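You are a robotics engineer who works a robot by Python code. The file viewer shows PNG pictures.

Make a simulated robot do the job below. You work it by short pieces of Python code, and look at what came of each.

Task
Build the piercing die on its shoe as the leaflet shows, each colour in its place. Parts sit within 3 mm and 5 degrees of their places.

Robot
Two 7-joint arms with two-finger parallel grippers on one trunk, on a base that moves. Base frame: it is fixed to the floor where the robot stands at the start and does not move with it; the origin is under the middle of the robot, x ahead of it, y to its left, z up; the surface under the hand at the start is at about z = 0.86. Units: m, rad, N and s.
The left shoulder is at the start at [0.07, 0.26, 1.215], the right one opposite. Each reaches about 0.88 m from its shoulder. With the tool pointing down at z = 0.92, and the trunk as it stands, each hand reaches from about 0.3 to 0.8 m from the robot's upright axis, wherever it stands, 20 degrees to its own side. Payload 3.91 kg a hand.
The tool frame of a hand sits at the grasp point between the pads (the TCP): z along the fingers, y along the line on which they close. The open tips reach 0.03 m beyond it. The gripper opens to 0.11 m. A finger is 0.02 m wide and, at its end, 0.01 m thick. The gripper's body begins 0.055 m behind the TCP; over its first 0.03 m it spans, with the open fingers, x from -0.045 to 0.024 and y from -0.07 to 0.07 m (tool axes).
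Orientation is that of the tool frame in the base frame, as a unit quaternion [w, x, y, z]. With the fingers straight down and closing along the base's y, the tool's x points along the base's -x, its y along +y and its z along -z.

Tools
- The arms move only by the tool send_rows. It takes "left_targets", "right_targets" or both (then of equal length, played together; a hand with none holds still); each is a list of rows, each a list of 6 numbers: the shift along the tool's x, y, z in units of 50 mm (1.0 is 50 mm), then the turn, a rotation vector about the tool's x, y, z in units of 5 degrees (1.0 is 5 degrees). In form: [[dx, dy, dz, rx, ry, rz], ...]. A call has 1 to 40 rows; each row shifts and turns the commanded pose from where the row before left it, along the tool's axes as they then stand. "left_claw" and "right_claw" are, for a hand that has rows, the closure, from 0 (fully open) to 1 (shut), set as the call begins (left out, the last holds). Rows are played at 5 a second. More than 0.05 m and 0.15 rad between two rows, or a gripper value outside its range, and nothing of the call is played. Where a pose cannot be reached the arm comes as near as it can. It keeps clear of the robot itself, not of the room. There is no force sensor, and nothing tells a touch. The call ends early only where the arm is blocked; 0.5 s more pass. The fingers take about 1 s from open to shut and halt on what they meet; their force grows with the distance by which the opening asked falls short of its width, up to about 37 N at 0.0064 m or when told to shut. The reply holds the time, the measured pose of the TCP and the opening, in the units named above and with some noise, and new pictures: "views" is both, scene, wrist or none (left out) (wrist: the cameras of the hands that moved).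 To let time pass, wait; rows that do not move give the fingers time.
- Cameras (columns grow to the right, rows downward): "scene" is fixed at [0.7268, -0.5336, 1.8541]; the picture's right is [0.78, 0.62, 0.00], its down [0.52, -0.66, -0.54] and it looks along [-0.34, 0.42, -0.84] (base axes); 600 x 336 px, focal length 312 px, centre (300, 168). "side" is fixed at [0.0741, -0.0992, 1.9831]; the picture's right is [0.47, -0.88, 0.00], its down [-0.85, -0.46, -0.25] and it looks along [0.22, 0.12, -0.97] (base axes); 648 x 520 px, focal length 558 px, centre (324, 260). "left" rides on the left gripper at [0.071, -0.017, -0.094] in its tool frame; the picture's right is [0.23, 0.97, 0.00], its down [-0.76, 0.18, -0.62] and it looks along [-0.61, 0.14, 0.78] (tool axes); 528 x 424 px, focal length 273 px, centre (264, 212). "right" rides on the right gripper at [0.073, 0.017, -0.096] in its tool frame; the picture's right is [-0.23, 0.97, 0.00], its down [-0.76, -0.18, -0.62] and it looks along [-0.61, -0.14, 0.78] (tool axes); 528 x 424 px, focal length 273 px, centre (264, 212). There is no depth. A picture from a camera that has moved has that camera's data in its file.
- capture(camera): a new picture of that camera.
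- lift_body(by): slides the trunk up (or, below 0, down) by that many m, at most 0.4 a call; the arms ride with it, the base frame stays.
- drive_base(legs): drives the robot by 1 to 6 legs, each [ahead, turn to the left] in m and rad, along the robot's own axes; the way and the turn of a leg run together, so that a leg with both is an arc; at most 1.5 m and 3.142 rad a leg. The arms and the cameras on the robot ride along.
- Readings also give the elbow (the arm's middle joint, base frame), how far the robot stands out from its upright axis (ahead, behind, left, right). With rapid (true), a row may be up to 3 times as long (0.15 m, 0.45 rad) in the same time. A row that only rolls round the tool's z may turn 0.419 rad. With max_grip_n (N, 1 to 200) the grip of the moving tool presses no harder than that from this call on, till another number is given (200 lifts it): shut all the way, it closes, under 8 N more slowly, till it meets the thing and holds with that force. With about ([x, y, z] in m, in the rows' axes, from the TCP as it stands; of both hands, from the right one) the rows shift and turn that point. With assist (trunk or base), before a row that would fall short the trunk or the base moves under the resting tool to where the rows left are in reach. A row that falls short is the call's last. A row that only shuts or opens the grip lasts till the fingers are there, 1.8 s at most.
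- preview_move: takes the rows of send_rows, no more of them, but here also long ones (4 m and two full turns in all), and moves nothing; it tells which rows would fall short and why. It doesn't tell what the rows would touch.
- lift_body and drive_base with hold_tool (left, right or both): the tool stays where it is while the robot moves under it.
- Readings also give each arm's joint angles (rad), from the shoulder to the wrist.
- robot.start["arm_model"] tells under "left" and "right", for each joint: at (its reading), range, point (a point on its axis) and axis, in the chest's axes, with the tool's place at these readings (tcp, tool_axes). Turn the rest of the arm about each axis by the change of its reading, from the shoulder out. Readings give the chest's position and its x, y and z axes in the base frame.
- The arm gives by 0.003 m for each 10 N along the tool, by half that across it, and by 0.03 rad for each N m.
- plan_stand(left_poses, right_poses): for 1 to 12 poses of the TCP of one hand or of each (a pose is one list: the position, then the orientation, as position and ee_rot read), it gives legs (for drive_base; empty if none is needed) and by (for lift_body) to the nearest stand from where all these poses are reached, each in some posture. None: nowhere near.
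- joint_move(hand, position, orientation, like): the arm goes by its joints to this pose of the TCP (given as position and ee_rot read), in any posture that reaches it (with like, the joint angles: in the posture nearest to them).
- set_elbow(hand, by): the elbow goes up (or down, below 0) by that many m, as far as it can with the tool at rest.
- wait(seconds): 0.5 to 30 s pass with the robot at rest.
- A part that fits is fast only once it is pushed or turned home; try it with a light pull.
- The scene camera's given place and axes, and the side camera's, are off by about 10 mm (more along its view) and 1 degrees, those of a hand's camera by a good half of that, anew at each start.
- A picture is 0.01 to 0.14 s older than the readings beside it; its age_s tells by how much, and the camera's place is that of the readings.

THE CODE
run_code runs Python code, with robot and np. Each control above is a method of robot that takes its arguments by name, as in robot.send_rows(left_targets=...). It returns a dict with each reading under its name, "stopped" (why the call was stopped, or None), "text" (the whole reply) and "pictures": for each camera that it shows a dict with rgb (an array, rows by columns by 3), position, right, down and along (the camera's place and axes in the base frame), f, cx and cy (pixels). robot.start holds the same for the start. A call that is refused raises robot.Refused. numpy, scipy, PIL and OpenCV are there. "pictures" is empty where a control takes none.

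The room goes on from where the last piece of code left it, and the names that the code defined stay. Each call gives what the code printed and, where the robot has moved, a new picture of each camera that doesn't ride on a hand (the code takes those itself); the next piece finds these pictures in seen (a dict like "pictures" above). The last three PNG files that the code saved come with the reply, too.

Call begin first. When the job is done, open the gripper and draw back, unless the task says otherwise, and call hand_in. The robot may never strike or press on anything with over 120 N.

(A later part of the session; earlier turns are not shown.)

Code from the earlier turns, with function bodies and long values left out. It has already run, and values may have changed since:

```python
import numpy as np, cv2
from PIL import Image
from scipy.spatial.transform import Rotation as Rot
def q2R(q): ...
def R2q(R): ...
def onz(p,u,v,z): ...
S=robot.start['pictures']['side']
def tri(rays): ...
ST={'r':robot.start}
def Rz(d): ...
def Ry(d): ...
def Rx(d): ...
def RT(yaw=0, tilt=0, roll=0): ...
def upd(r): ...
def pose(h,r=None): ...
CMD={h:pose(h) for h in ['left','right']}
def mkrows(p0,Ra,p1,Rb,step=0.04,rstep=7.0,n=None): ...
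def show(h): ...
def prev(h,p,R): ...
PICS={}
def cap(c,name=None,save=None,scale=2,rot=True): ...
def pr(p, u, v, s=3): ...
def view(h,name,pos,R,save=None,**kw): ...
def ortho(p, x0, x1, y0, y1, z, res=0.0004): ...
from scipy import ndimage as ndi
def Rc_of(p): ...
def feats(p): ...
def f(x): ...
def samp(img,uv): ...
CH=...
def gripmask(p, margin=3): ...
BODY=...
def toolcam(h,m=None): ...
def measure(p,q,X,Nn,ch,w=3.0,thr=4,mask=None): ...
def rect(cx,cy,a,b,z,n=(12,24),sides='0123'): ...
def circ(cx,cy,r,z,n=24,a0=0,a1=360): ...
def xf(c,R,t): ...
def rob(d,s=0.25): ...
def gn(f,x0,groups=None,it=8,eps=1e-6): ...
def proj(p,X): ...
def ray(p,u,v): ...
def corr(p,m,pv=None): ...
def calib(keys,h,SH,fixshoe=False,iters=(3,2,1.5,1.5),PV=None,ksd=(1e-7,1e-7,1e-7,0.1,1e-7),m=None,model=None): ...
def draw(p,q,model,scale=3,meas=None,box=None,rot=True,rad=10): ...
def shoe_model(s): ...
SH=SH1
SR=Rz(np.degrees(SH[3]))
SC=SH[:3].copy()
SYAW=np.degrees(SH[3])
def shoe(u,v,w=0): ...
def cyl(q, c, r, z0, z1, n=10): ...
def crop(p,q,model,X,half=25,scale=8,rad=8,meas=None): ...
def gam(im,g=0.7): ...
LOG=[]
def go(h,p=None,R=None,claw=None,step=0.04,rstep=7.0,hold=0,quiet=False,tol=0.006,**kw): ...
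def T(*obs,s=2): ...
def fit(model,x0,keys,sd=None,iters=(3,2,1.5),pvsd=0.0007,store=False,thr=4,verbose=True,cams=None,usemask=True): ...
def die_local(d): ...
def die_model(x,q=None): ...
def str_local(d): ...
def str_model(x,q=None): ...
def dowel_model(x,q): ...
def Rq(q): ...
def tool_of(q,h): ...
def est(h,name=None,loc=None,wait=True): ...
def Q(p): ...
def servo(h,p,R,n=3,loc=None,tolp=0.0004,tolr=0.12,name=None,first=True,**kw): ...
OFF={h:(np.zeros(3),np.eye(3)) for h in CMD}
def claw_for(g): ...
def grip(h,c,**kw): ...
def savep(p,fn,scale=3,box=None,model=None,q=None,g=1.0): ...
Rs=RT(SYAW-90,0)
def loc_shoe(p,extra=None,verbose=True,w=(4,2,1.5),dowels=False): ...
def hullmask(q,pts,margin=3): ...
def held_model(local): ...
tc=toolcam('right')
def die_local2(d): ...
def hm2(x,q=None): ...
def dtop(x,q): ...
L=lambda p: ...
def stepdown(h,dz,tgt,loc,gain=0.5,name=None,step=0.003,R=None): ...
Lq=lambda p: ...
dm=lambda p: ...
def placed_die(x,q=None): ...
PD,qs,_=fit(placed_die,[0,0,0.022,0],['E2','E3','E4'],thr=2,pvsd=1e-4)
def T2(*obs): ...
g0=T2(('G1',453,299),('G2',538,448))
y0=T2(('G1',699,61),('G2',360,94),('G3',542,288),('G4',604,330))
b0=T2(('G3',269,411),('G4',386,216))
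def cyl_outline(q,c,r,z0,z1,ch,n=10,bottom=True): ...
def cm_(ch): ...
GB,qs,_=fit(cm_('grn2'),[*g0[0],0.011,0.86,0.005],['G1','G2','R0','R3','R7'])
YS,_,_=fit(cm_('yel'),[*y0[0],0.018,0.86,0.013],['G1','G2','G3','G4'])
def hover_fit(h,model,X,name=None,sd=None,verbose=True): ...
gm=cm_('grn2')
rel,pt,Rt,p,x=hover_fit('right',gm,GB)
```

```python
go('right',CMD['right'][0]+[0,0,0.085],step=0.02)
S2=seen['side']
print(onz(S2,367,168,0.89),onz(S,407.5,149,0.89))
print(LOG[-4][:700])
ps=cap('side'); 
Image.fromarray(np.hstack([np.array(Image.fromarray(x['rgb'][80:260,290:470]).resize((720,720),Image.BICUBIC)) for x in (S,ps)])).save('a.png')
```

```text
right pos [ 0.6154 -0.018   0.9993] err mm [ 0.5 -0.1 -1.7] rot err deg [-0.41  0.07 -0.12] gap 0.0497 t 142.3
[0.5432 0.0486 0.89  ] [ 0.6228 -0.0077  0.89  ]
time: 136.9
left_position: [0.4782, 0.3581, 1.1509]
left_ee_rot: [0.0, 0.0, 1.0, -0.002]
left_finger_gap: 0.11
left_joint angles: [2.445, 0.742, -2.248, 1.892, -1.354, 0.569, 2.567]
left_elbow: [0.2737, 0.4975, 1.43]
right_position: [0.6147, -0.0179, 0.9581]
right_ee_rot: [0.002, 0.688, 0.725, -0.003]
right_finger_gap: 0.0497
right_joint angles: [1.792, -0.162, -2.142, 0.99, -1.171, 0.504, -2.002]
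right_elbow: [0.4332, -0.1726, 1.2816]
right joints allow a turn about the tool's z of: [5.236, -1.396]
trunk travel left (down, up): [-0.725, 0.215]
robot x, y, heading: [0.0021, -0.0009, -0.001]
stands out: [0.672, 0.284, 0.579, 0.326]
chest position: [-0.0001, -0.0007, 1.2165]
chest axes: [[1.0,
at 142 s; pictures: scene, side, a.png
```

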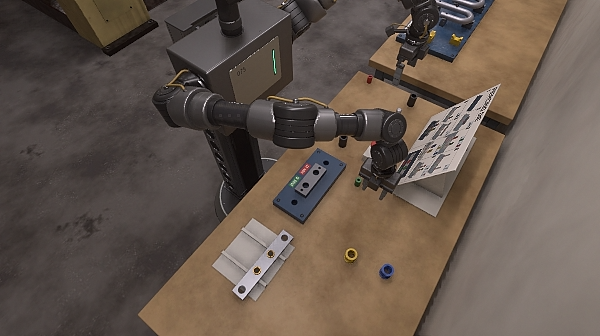

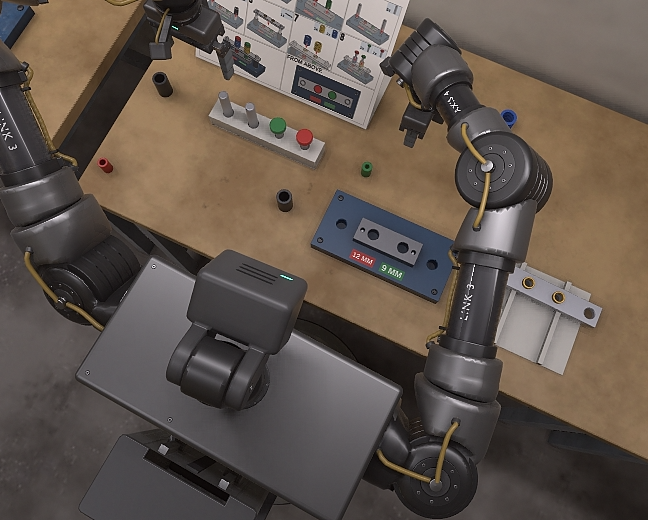

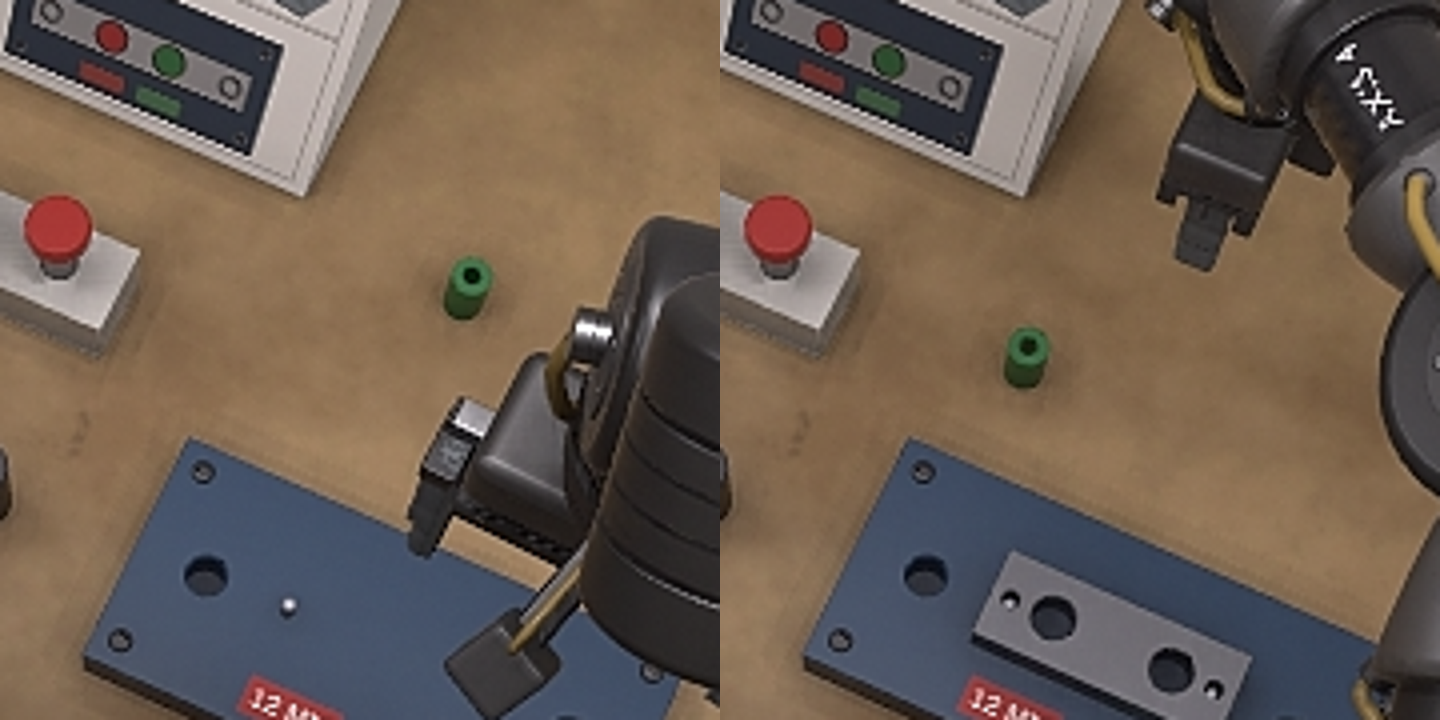

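```python
def hover_fit(h,model,X,name='last',sd=None,verbose=True,minfrac=0.4,iters=(5,2.5,1.5),thr=4):
    pt,Rt,p=est(h,name)
    x,_,ME=fit(model,X,[p],sd=sd or [.003,.003,.001]+[1e-6]*(len(X)-3),pvsd=1e-6,verbose=False,iters=iters,thr=thr)
    nf=sum(len(m[0]) for m in ME[0]); nt=sum(len(c[0]) for c,ch in model(x,Q(p)))
    rel=x[:3]-pt
    if verbose: print(' part',np.round(x[:3],4),'- tcp (base)',np.round(rel*1000,2),'in tool',np.round(Rt.T@rel*1000,2),'edges %d/%d'%(nf,nt))
    if nf<minfrac*nt:
        savep(p,'fail.png',3,model=model(x,Q(p)),box=(0,0,528,300)); raise RuntimeError('part not seen')
    return rel,pt,Rt,p,x
go('right',[0.535,0.038,0.97],Rs)
pt,Rt,p=est('right','G5')
savep(p,'a.png',2,box=(0,0,528,300),model=gm(np.r_[0.5347,0.0385,GB[2:]],Q(p)))
```

```text
right pos [0.5343 0.0336 0.9706] err mm [-0.7 -4.4  0.6] rot err deg [-0.56 -0.26 -0.2 ] gap 0.0497 t 143.3
at 144 s; pictures: scene, side, a.png
```

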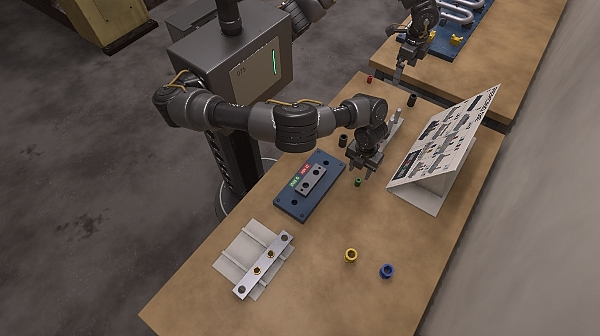

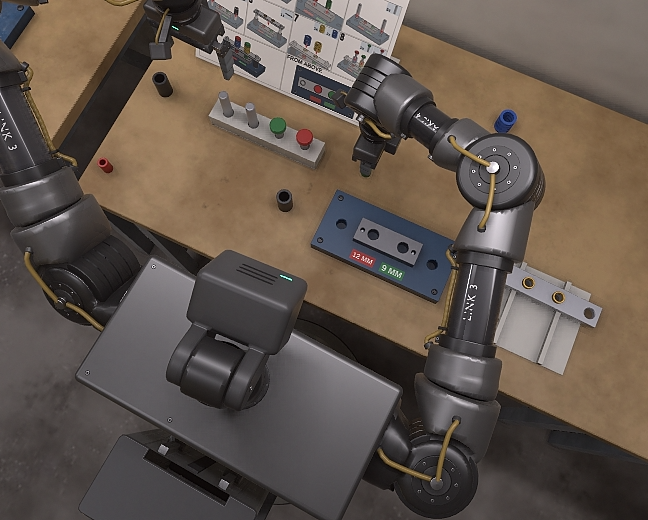

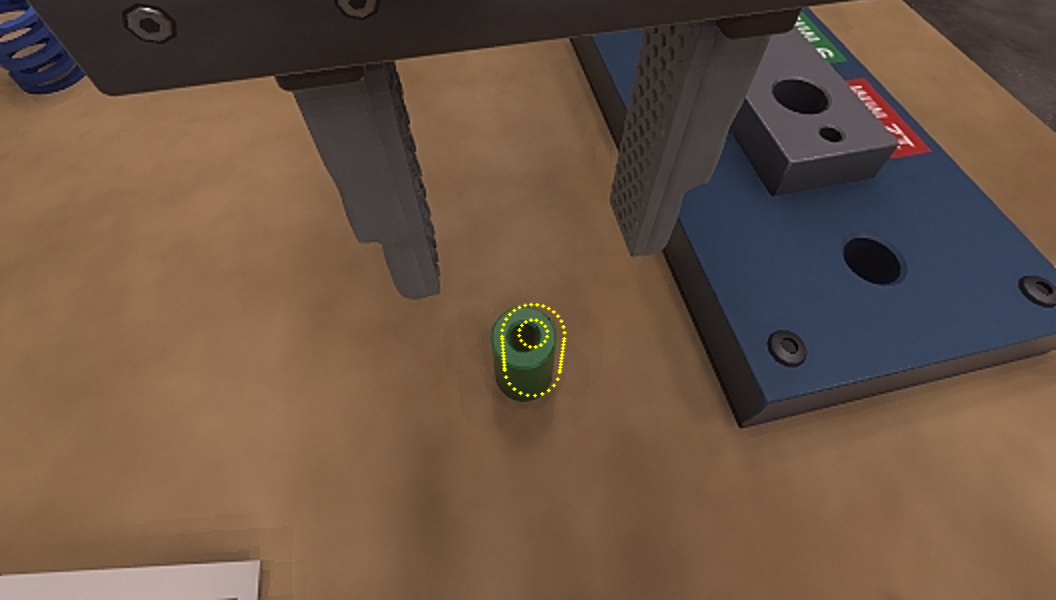

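```python
def rotfix(h,Rt,R,g=0.6):
    return Rot.from_rotvec(g*Rot.from_matrix(R@Rt.T).as_rotvec()).as_matrix()@CMD[h][1]
GB[:2]=onz(Q('G5'),528-524/2,300-336/2,GB[2])[:2]
rel,pt,Rt,p,x=hover_fit('right',gm,GB); GB[:2]=x[:2]
go('right',[GB[0],GB[1]+0.001,0.935],rotfix('right',Rt,Rs),step=0.01)
rel,pt,Rt,p,x=hover_fit('right',gm,GB)
go('right',CMD['right'][0]+[rel[0]*.6,rel[1]*.6,rel[2]+0.0215],rotfix('right',Rt,Rs),step=0.006)
rel,pt,Rt,p,x=hover_fit('right',gm,GB)
print(np.degrees(Rot.from_matrix(Rt@Rs.T).as_rotvec()))
savep(p,'a.png',5,box=(170,60,370,260),model=gm(x,Q(p)),g=0.8)
```

```text
part [0.5385 0.0405 0.8931] - tcp (base) [  2.68   5.93 -76.78] in tool [ 6.48  2.97 76.73] edges 66/66
right pos [0.5387 0.0408 0.935 ] err mm [ 0.2 -0.7  0. ] rot err deg [-0.14 -0.18 -0.37] gap 0.0497 t 145.5
 part [0.5386 0.0401 0.893 ] - tcp (base) [ -0.4   -0.16 -41.42] in tool [-0.29 -0.5  41.41] edges 61/66
right pos [0.538  0.0406 0.9136] err mm [-0.3 -0.8 -1.5] rot err deg [0.06 0.   0.09] gap 0.0497 t 147.2
 part [0.5384 0.0404 0.8922] - tcp (base) [  0.38  -0.26 -20.95] in tool [-0.35  0.34 20.95] edges 62/66
[ 0.1854 -0.0659  0.332 ]
at 148 s; pictures: scene, side, a.png
```

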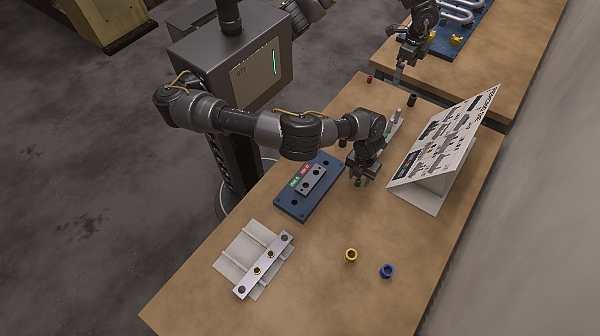

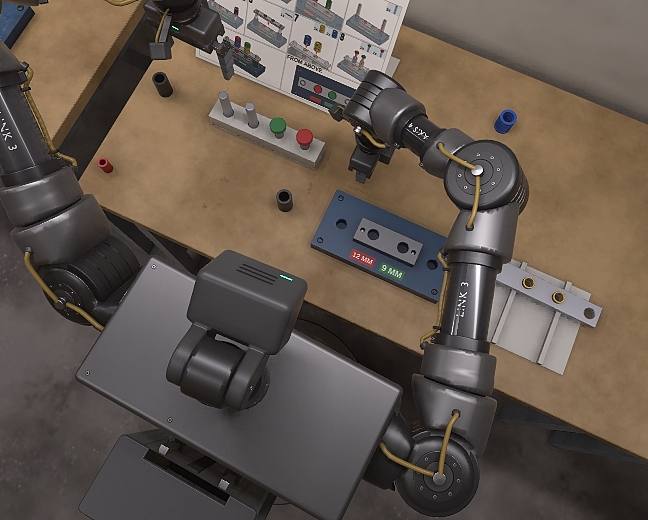

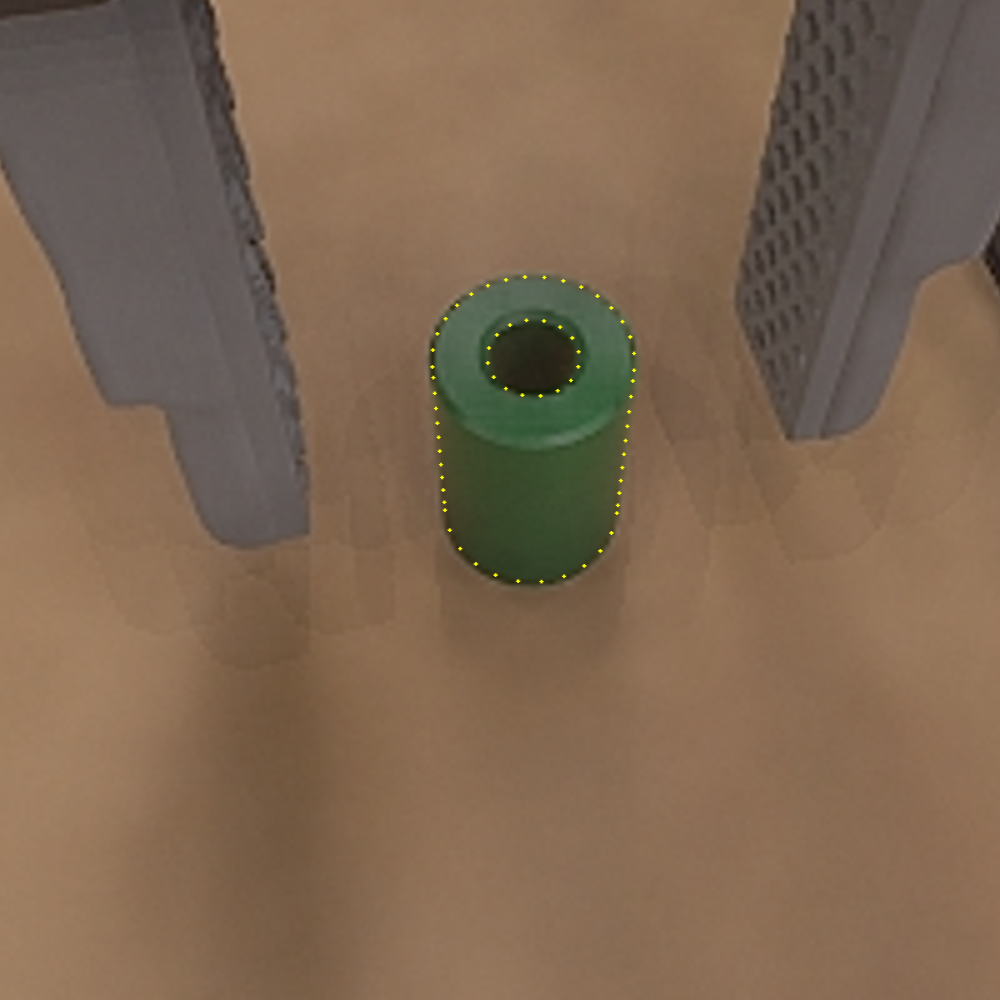

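```python
def inpart(q,R,t):
    q2=dict(q); q2['position']=R.T@(q['position']-t); return q2
RF=np.diag([1,-1,-1.])  # part z up, in tool frame
def held_cyl(local):
    # local(q): curves in the part's frame, origin at the centre of its top; x: top centre in tool frame, tilt about tool x,y
    def mod(x,q):
        R=Rot.from_rotvec([x[3],x[4],0]).as_matrix()@RF
        return [(xf(c,R,x[:3]),ch) for c,ch in local(inpart(q,R,x[:3]),*x[5:])]
    return mod
def axis_pt(x,d):  # point d below the top on the axis, in tool frame
    return x[:3]+Rot.from_rotvec([x[3],x[4],0]).as_matrix()@np.array([0,0,d])
def bodymask(h):
    m=np.zeros((424,528),np.uint8); cv2.fillPoly(m,[np.array(BODY[h],np.int32)],1); return cv2.dilate(m,np.ones((7,7),np.uint8))>0
def inhand(h,mod,x0,p,sd=None,thr=4,iters=(3,2,1.5),L=0.03):
    tc=toolcam(h)
    x,_,ME=fit(mod,x0,[p],sd=sd or [.002,.001,.001,.005,.03]+[1e-6]*(len(x0)-5),pvsd=1e-6,cams=[tc],verbose=False,usemask=bodymask(h),thr=thr,iters=iters)
    nf=sum(len(m[0]) for m in ME[0]); nt=sum(len(c[0]) for c,ch in mod(x,tc))
    print('   in hand top',np.round(x[:3]*1000,2),'tilt',np.round(np.degrees(x[3:5]),2),'tip',np.round(axis_pt(x,L)*1000,2),'edges %d/%d'%(nf,nt),np.round(x[5:]*1000,2))
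    return x
O2=np.zeros(2)
gbl=held_cyl(lambda q:cyl_outline(q,O2,GB[3],GB[4]-GB[2],0,'grn2')+[(circ(0,0,GB[5],0,16),'dark')])
grip('right',1.0,max_grip_n=25)
pt,Rt,p=est('right','G6')
HG=inhand('right',gbl,np.array([-0.00035,0.0002,0.02095,0,0]),p,L=0.0315)
go('right',CMD['right'][0]+[0,0,0.07],step=0.02)
go('right',shoe(PD[0],PD[1]-0.032,0.10),step=0.03)
def heldmask(h,x,r,L):
    return hullmask(toolcam(h),[axis_pt(x,d)+[r*np.cos(a),r*np.sin(a),0] for d in(0,L) for a in np.linspace(0,6.28,16)])
Lg=lambda p:loc_shoe(p,dm(p)|heldmask('right',HG,0.012,0.032))
pt,Rt,p=est('right','G7',loc=Lg)
HG=inhand('right',gbl,HG,p,L=0.0315)
savep(p,'a.png',5,box=(170,40,370,240),model=gbl(HG,tc),q=tc,g=0.8)
savep(p,'b.png',3,box=(0,0,528,300),model=shoe_model(SH)+placed_die(PD),g=0.8)
```

```text
gap 0.0212
   in hand top [-0.02  0.28 21.29] tilt [-0.03 -0.46] tip [-0.27  0.3  52.79] edges 50/66 []
right pos [0.539  0.0388 0.9858] err mm [ 0.7 -2.6  0.7] rot err deg [-0.02 -0.08  0.09] gap 0.0212 t 152.4
right pos [ 0.4093 -0.105   0.9893] err mm [-0.1 -1.7  0.3] rot err deg [ 0.06 -0.16  0.09] gap 0.0212 t 154.2
  loc d [ 0.09 -0.1  -0.36] sd [0.05 0.1  0.16] n [44, 23, 28, 0, 0] mad 0.14
   in hand top [ 0.49  0.46 20.61] tilt [-0.31  1.39] tip [ 1.25  0.64 52.1 ] edges 55/66 []
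at 155 s; pictures: scene, side, a.png, b.png
```

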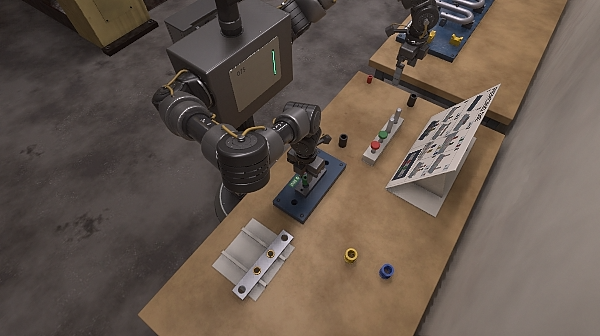

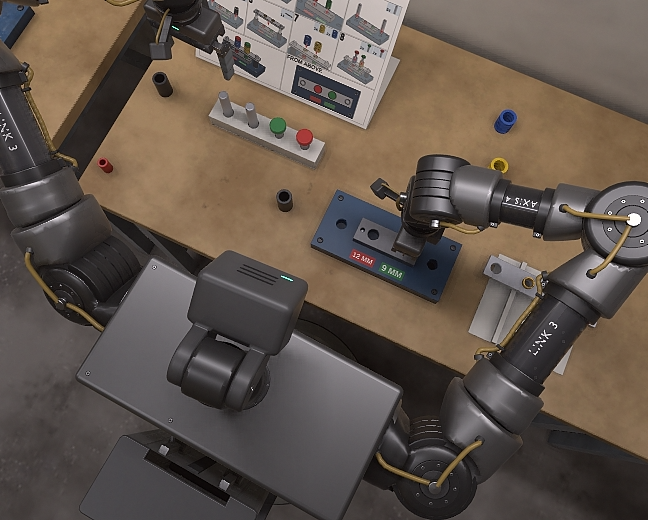

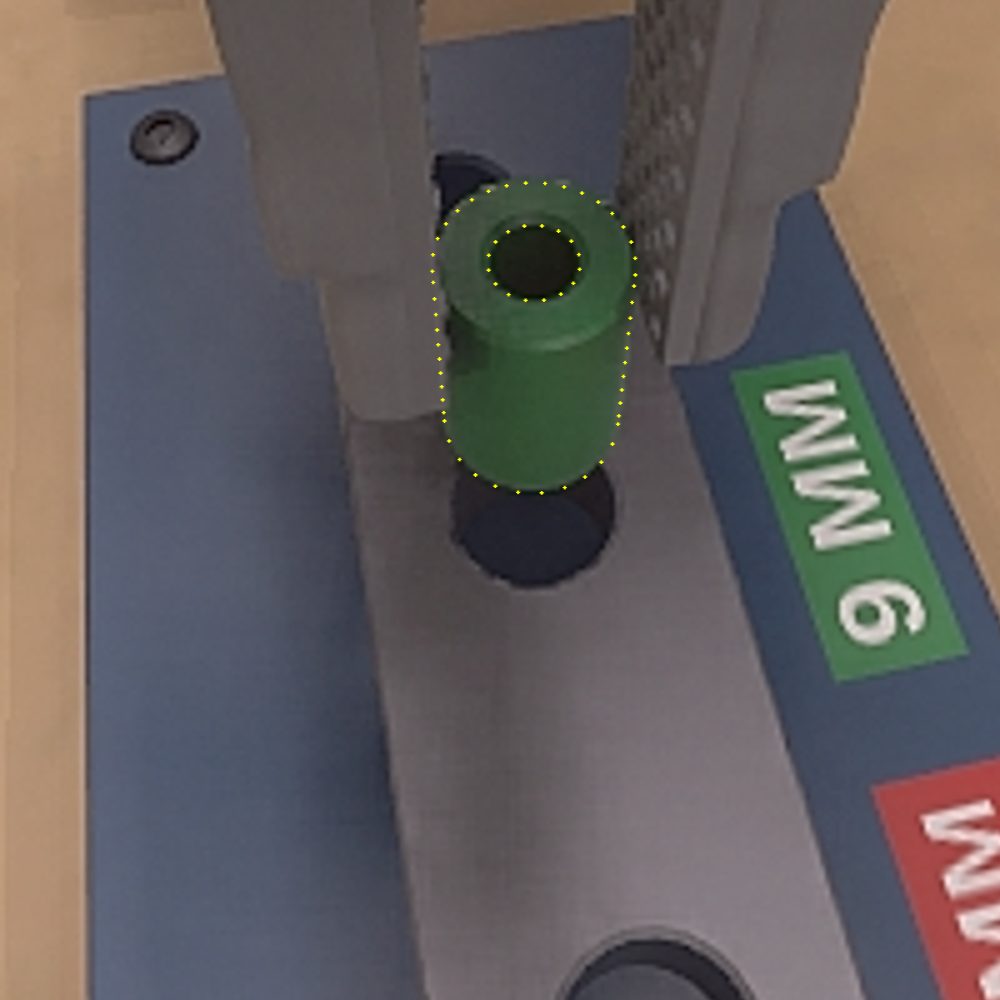

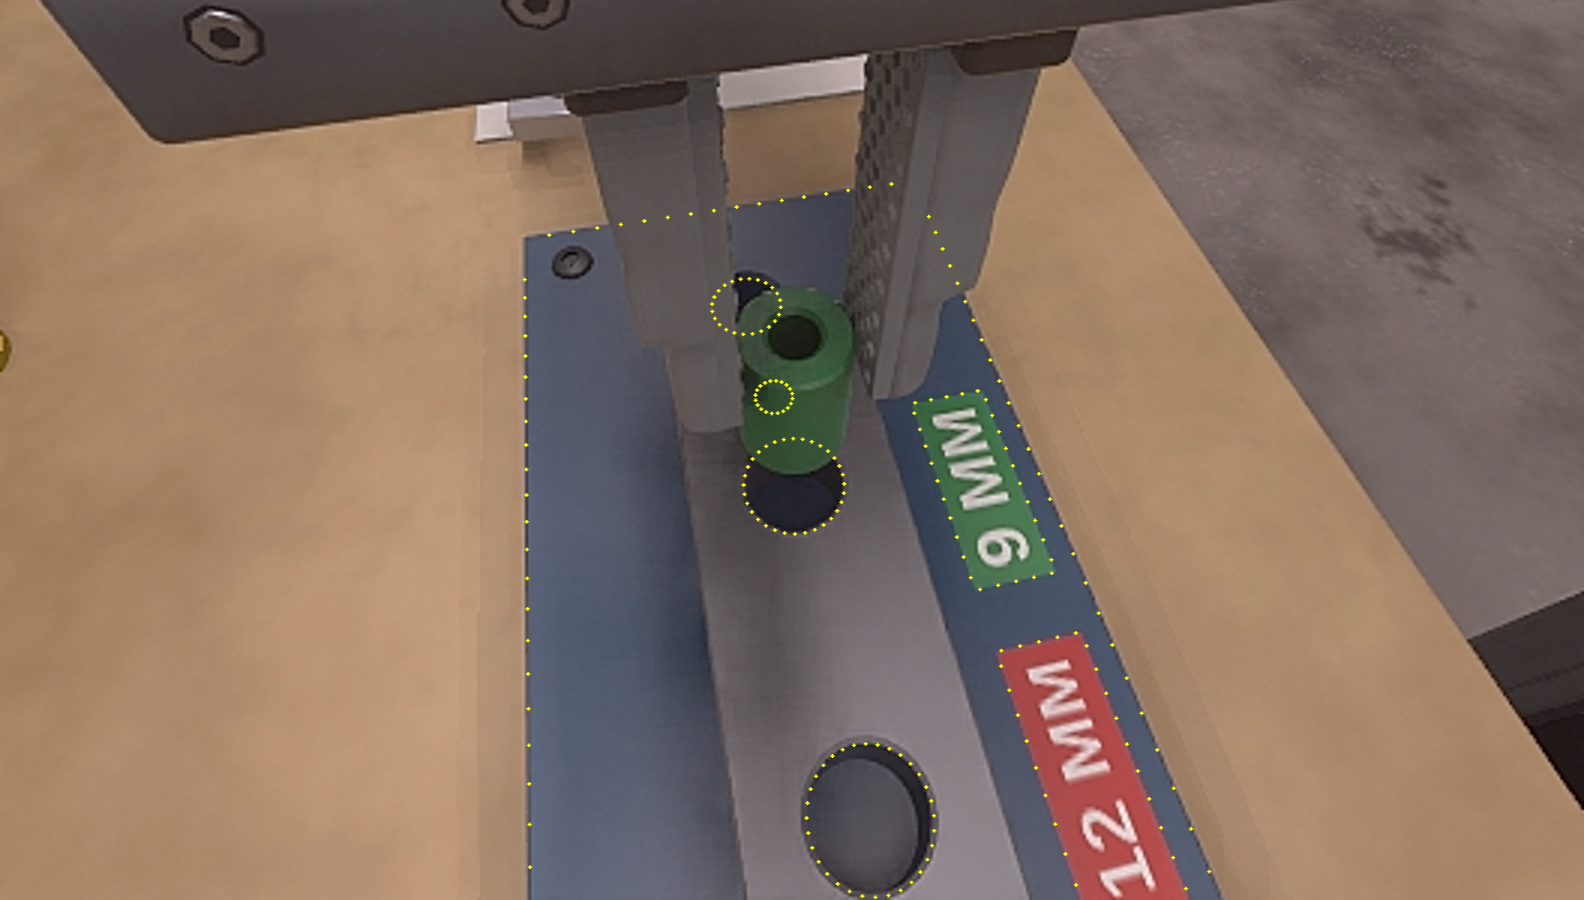

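```python
H0=np.array([-0.00002,0.00028,0.02129,0,np.radians(-0.2)])
def sbs(keys,model,q,box,scale=10,g=0.7,fn='a.png'):
    Image.fromarray(gam(np.hstack([draw(PICS[k],q,model,scale,None,box=box,rad=10) for k in keys]),g)).save(fn)
sbs(['G6','G7'],gbl(H0,tc),tc,(232,130,294,212),12)
```

```text
at 155 s; pictures: a.png
```

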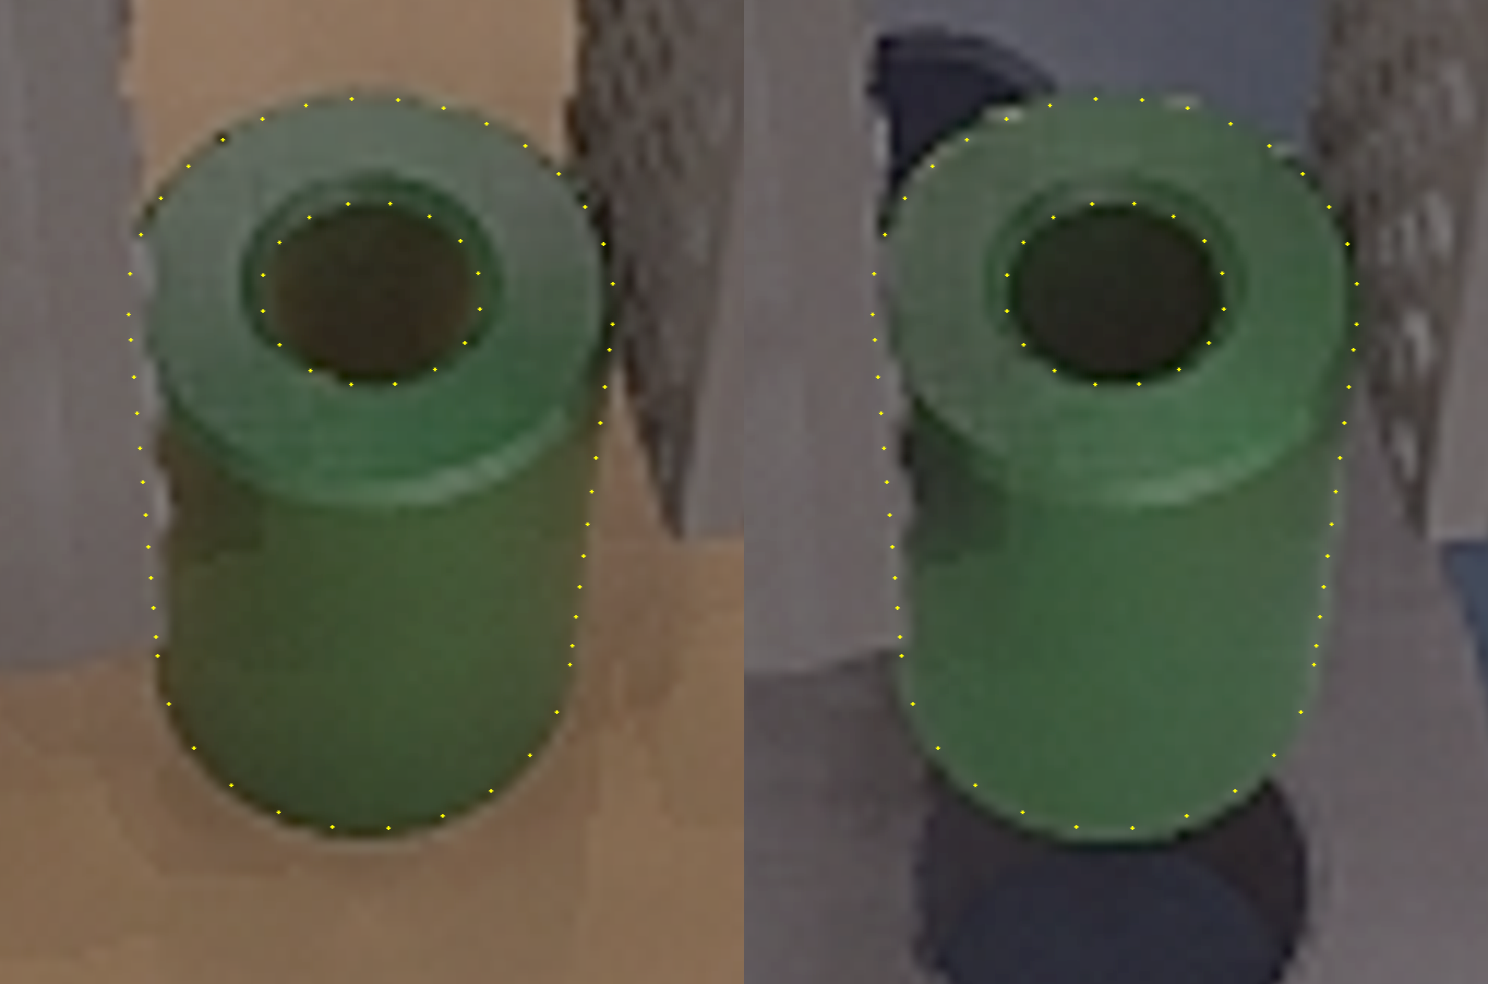

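```python
def align(h,tip,hole,R,loc,n=6,tol=0.0004,name='last',gain=0.6,step=0.01):
    """bring tool point tip to world point hole"""
    go(h,hole-R@tip+OFF[h][0],OFF[h][1]@R,step=step,quiet=True,tol=0.01)
    for i in range(n+1):
        pt,Rt,p=est(h,name,loc); e=hole-(pt+Rt@tip); er=Rot.from_matrix(R@Rt.T).as_rotvec()
        print(' align err',np.round(e*1000,2),'deg',np.round(np.degrees(er),2))
        if (np.hypot(*e[:2])<tol and np.degrees(np.abs(er[:2])).max()<0.4) or i==n: break
        Rn=Rot.from_rotvec(0.5*er).as_matrix()@CMD[h][1]
        go(h,CMD[h][0]+gain*e-(Rn-CMD[h][1])@tip,Rn,quiet=True,tol=0.012)
    OFF[h]=(CMD[h][0]-pt,CMD[h][1]@Rt.T); ST['pt']=pt; ST['Rt']=Rt; ST['lag0']=(CMD[h][0]-pt)[2]
    return pt,Rt,p
def lower(h,tip,hole,R,loc,steps,gain=0.4,maxlag=0.0035,name='last',chk=None):
    """lower in steps; prints tip height over 'hole'. Stops when the arm lags its command (contact)."""
    for dz in steps:
        pt,Rt=ST['pt'],ST['Rt']; e=(hole-(pt+Rt@tip))*gain; e[2]=0
        Rn=Rot.from_rotvec(0.3*Rot.from_matrix(R@Rt.T).as_rotvec()).as_matrix()@CMD[h][1]
        go(h,CMD[h][0]+e+[0,0,-dz]-(Rn-CMD[h][1])@tip,Rn,step=0.003,quiet=True,tol=0.016)
        pt,Rt,p=est(h,name,loc); ST['pt']=pt; ST['Rt']=Rt
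        lag=ST['lag0']-(CMD[h][0]-pt)[2]
        print(' tip',np.round((pt+Rt@tip-hole)*1000,2),'lag %.1f'%(lag*1000),'cmd-true',np.round((CMD[h][0]-pt)[:2]*1000,1),'rot',np.round(np.degrees(Rot.from_matrix(Rt@R.T).as_rotvec()),2),'gap',ST['r'][h+'_finger_gap'])
        if chk: chk(p)
        if lag>maxlag: print(' contact'); break
    return pt,Rt,p
Lg=lambda p:loc_shoe(p,dm(p)|heldmask('right',H0,0.012,0.032),verbose=False)
tip=axis_pt(H0,0.032)
hole=shoe(PD[0],PD[1],0.022)+Rz(SYAW+np.degrees(PD[3]))@np.array([0,-0.032,0])
pt,Rt,p=align('right',tip,hole+[0,0,0.004],Rs,Lg)
pt,Rt,p=lower('right',tip,hole,Rs,Lg,[0.003,0.003,0.004])
savep(p,'a.png',6,box=(190,90,350,240),g=0.7)
```

```text
align err [ 1.4   0.09 -0.35] deg [0.39 0.26 0.17]
 align err [ 0.8   0.48 -0.14] deg [-0.03 -0.11  0.28]
 align err [ 0.53  0.5  -0.71] deg [ 0.06 -0.09 -0.25]
 align err [-0.5  -0.2  -0.28] deg [-0.09 -0.19 -0.31]
 align err [-0.83 -0.11  0.2 ] deg [0.28 0.12 0.13]
 align err [-0.13  0.04  0.38] deg [-0.03 -0.24  0.28]
 tip [-0.2   0.89  1.64] lag 1.0 cmd-true [ 1.1 -0.6] rot [ 0.14 -0.2  -0.24] gap 0.0212
 tip [-0.13  0.97 -2.76] lag -0.4 cmd-true [ 1. -1.] rot [ 0.11 -0.05 -0.13] gap 0.0212
 tip [-0.05  0.77 -6.37] lag 0.0 cmd-true [ 1.1 -1. ] rot [ 0.3  -0.09 -0.11] gap 0.0212
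at 165 s; pictures: scene, side, a.png
```

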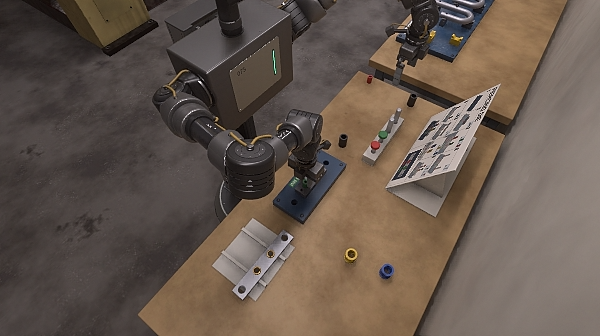

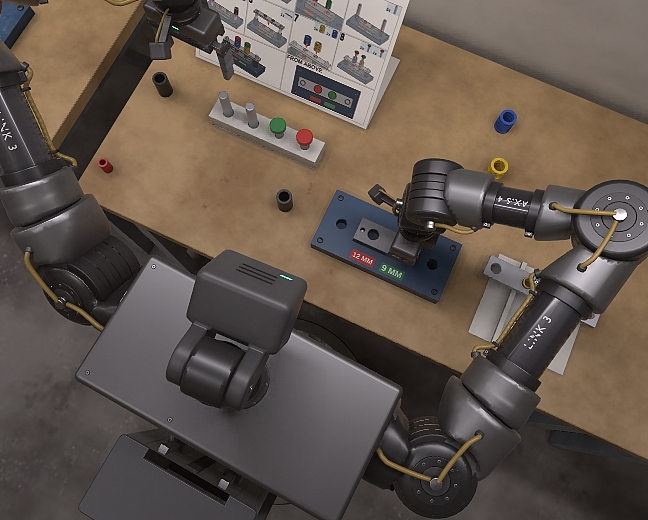

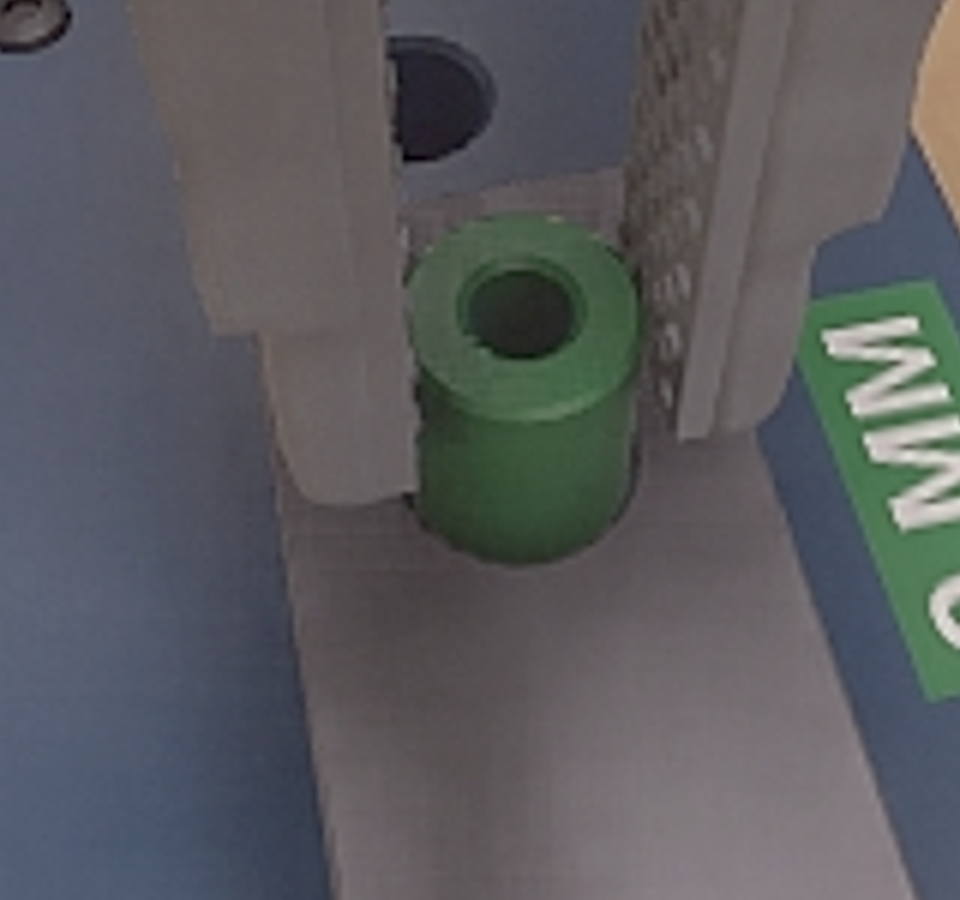

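```python
pt,Rt,p=lower('right',tip,hole,Rs,Lg,[0.005,0.005,0.004,0.002,0.002,0.0015],gain=0.25,maxlag=0.002)
inhand('right',gbl,H0,p)
savep(p,'a.png',6,box=(190,90,350,240),g=0.7)
```

```text
tip [ -0.07   0.23 -11.9 ] lag -0.5 cmd-true [ 1.1 -0.9] rot [-0.12 -0.08  0.28] gap 0.0212
 tip [ -0.01   0.29 -16.25] lag 0.1 cmd-true [ 1.  -1.1] rot [-0.16 -0.01  0.36] gap 0.0212
 tip [ -0.06   0.46 -19.16] lag 1.2 cmd-true [ 1.2 -1.2] rot [ 0.08 -0.16 -0.09] gap 0.0212
 tip [ -0.05   0.4  -19.21] lag 3.2 cmd-true [ 1.3 -1.3] rot [-0.01 -0.2  -0.13] gap 0.0212
 contact
   in hand top [-0.04  0.19 21.3 ] tilt [-0.04 -1.86] tip [-1.01  0.21 51.28] edges 42/66 []
at 170 s; pictures: scene, side, a.png
```

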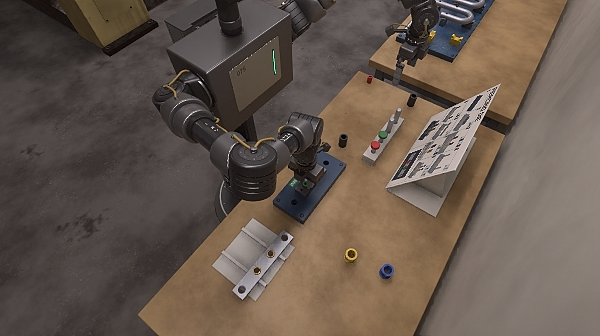

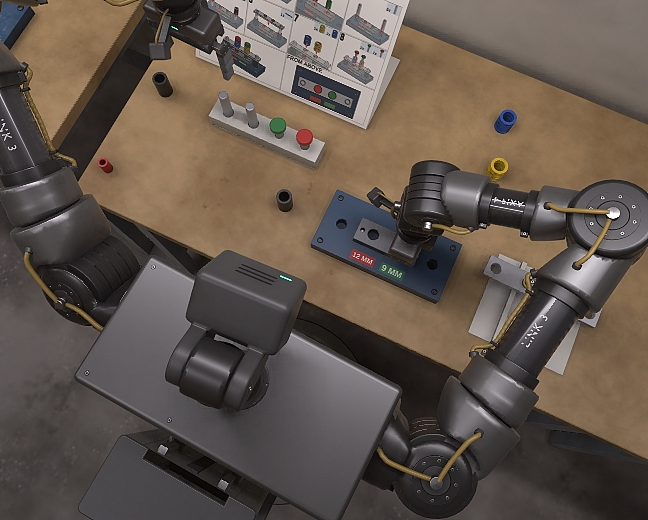

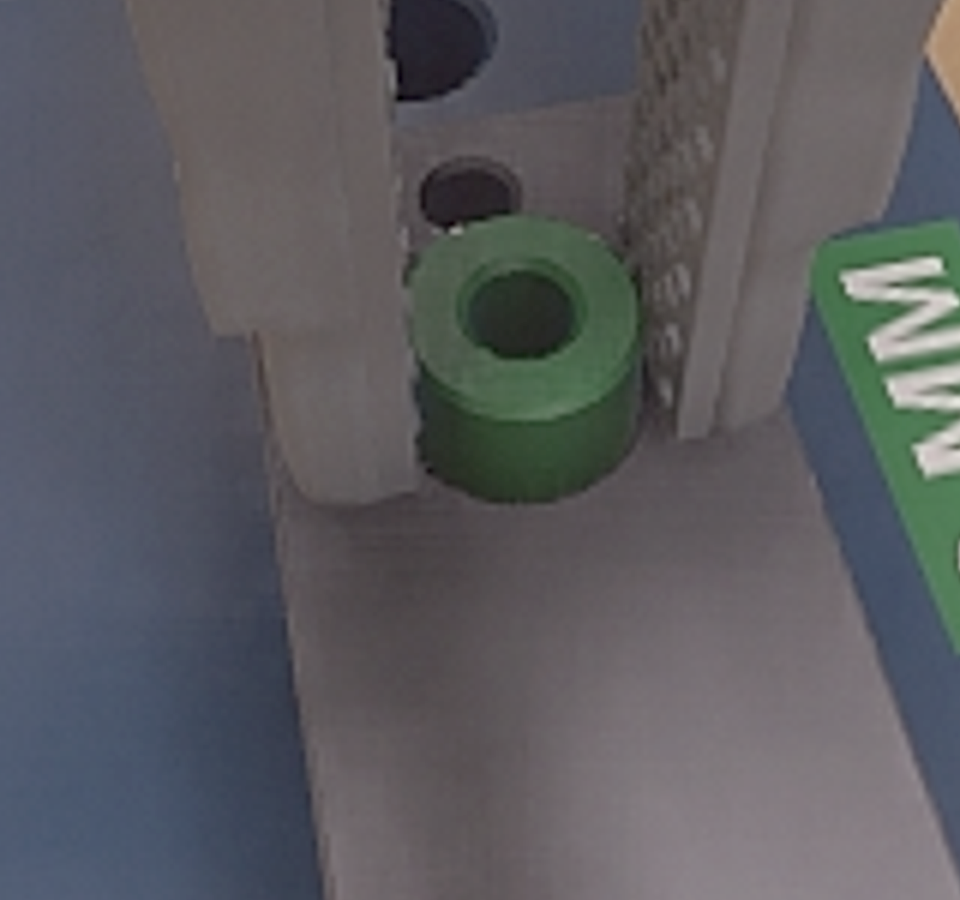

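```python
def hp(im):
    g=np.log(im.astype(float).mean(-1)+5); return ndi.gaussian_filter(g,1.5)-ndi.gaussian_filter(g,10)
def table_z(ka,kb,box):
    out=[]
    zs=np.arange(0.850,0.868,0.001)
    for z in zs:
        a=hp(ortho(Q(ka),*box,z,0.0005))[15:-15,15:-15]; b=hp(ortho(Q(kb),*box,z,0.0005))[15:-15,15:-15]
        out.append(np.corrcoef(a.ravel(),b.ravel())[0,1])
    return zs[np.argmax(out)],max(out)
box=(0.425,0.48,0.085,0.135)
Image.fromarray(np.hstack([ortho(Q(k),*box,0.859,0.0002) for k in['R5','R6','R7','R8','R0','R10','R11']])).save('a.png')
for a,b in[('R5','R0'),('R5','R7'),('R0','R7'),('R0','R8'),('R11','R0'),('R11','R7')]: print(a,b,table_z(a,b,box))
def gm2(x,q):
    c=x[:2]; d=np.array(q['position'][:2])-c; a=np.degrees(np.arctan2(d[1],d[0])); b=np.degrees(np.arccos(x[3]/np.linalg.norm(d)))
    return [(circ(c[0],c[1],x[3]-0.001,x[2],10,a+125,a+235),'rgb'),(cyl(q,c,x[3],x[4]+0.003,x[2]-0.003,10),'rgb'),(circ(c[0],c[1],x[3],x[4],12,a-b,a+b),'rgb')]
x,_,_=fit(gm2,[0.61429,-0.01784,0.8925,0.0108,0.860],['G1','G2','R0','R3','R7','R1'])
def sbase(x,q): return [(xf(rect(0,0,0.065,0.14,x[0],(8,30),sides='0'),SR,SC),'rgb')]
savep(PICS['E1'],'b.png',8,box=(200,40,330,130),model=sbase([-0.030],0)+sbase([0],0),g=0.7)
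```

```text
R5 R0 (np.float64(0.86), np.float64(0.7988581387752954))
R5 R7 (np.float64(0.863), np.float64(0.5504369177908128))
R0 R7 (np.float64(0.861), np.float64(0.5650236111764532))
R0 R8 (np.float64(0.862), np.float64(0.17475593718350918))
R11 R0 (np.float64(0.86), np.float64(0.015011597034160837))
R11 R7 (np.float64(0.863), np.float64(0.06658698436455728))
fit [614.61 -17.97 893.27  10.89 859.3 ] sd [0.28 0.12 0.37 0.05 0.41] mad 0.17 n 233
at 170 s; pictures: a.png, b.png
```

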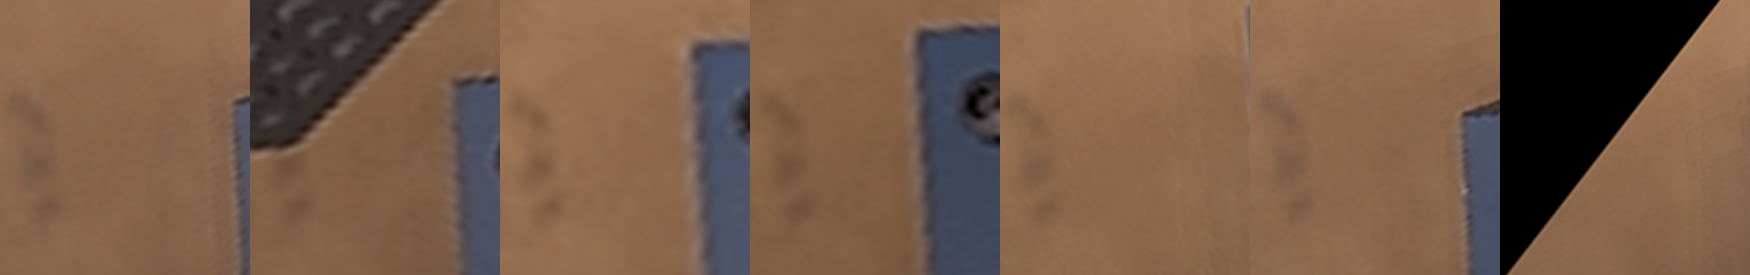

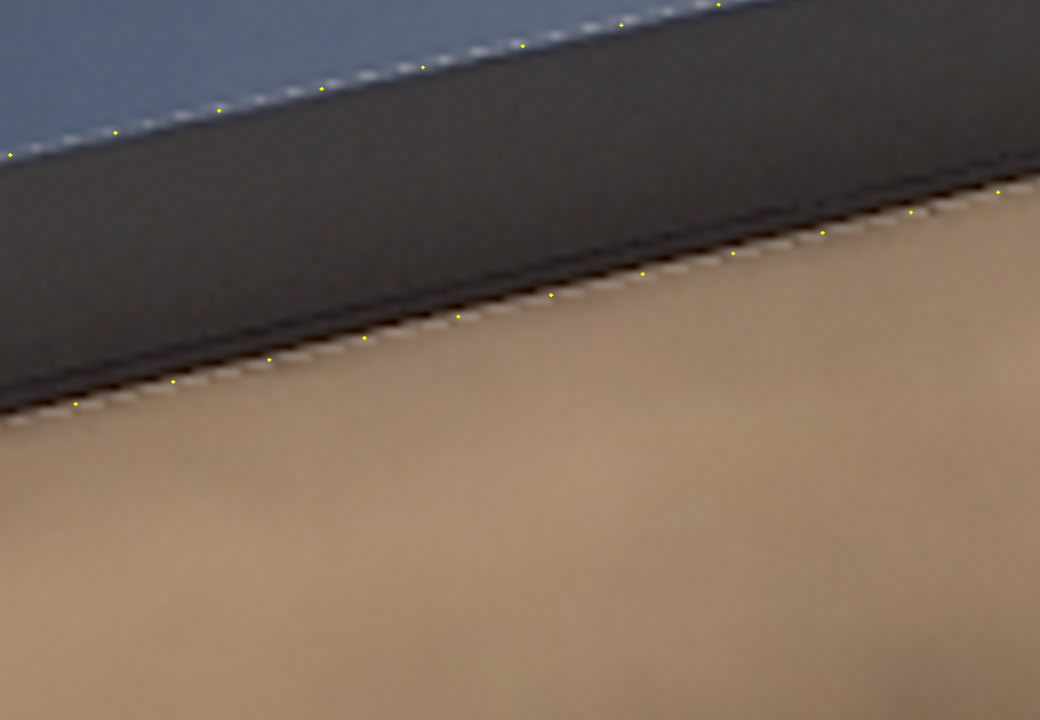

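```python
grip('right',1.0,max_grip_n=200)
pt,Rt,p=lower('right',tip,hole,Rs,Lg,[0.0015,0.0015,0.0015],gain=0.0,maxlag=0.008,chk=lambda p:inhand('right',gbl,H0,p))
savep(p,'a.png',6,box=(190,90,350,240),g=0.7)
```

```text
gap 0.0209
 tip [ -0.     0.43 -19.27] lag 4.6 cmd-true [ 1.4 -1.3] rot [ 0.   -0.28 -0.12] gap 0.0209
   in hand top [ 0.16  0.31 20.98] tilt [-0.03 -1.88] tip [-0.83  0.33 50.96] edges 40/66 []
 tip [ -0.03   0.73 -19.47] lag 5.9 cmd-true [ 1.7 -1.5] rot [ 0.13 -0.45 -0.16] gap 0.021
   in hand top [ 0.22  0.33 20.92] tilt [-0.05 -1.86] tip [-0.76  0.35 50.9 ] edges 40/66 []
 tip [ -0.11   0.77 -20.47] lag 6.4 cmd-true [ 1.6 -1.6] rot [ 0.08 -0.16  0.1 ] gap 0.0208
   in hand top [-0.22  0.18 20.76] tilt [-0.01 -1.95] tip [-1.24  0.18 50.74] edges 42/66 []
at 174 s; pictures: scene, side, a.png
```

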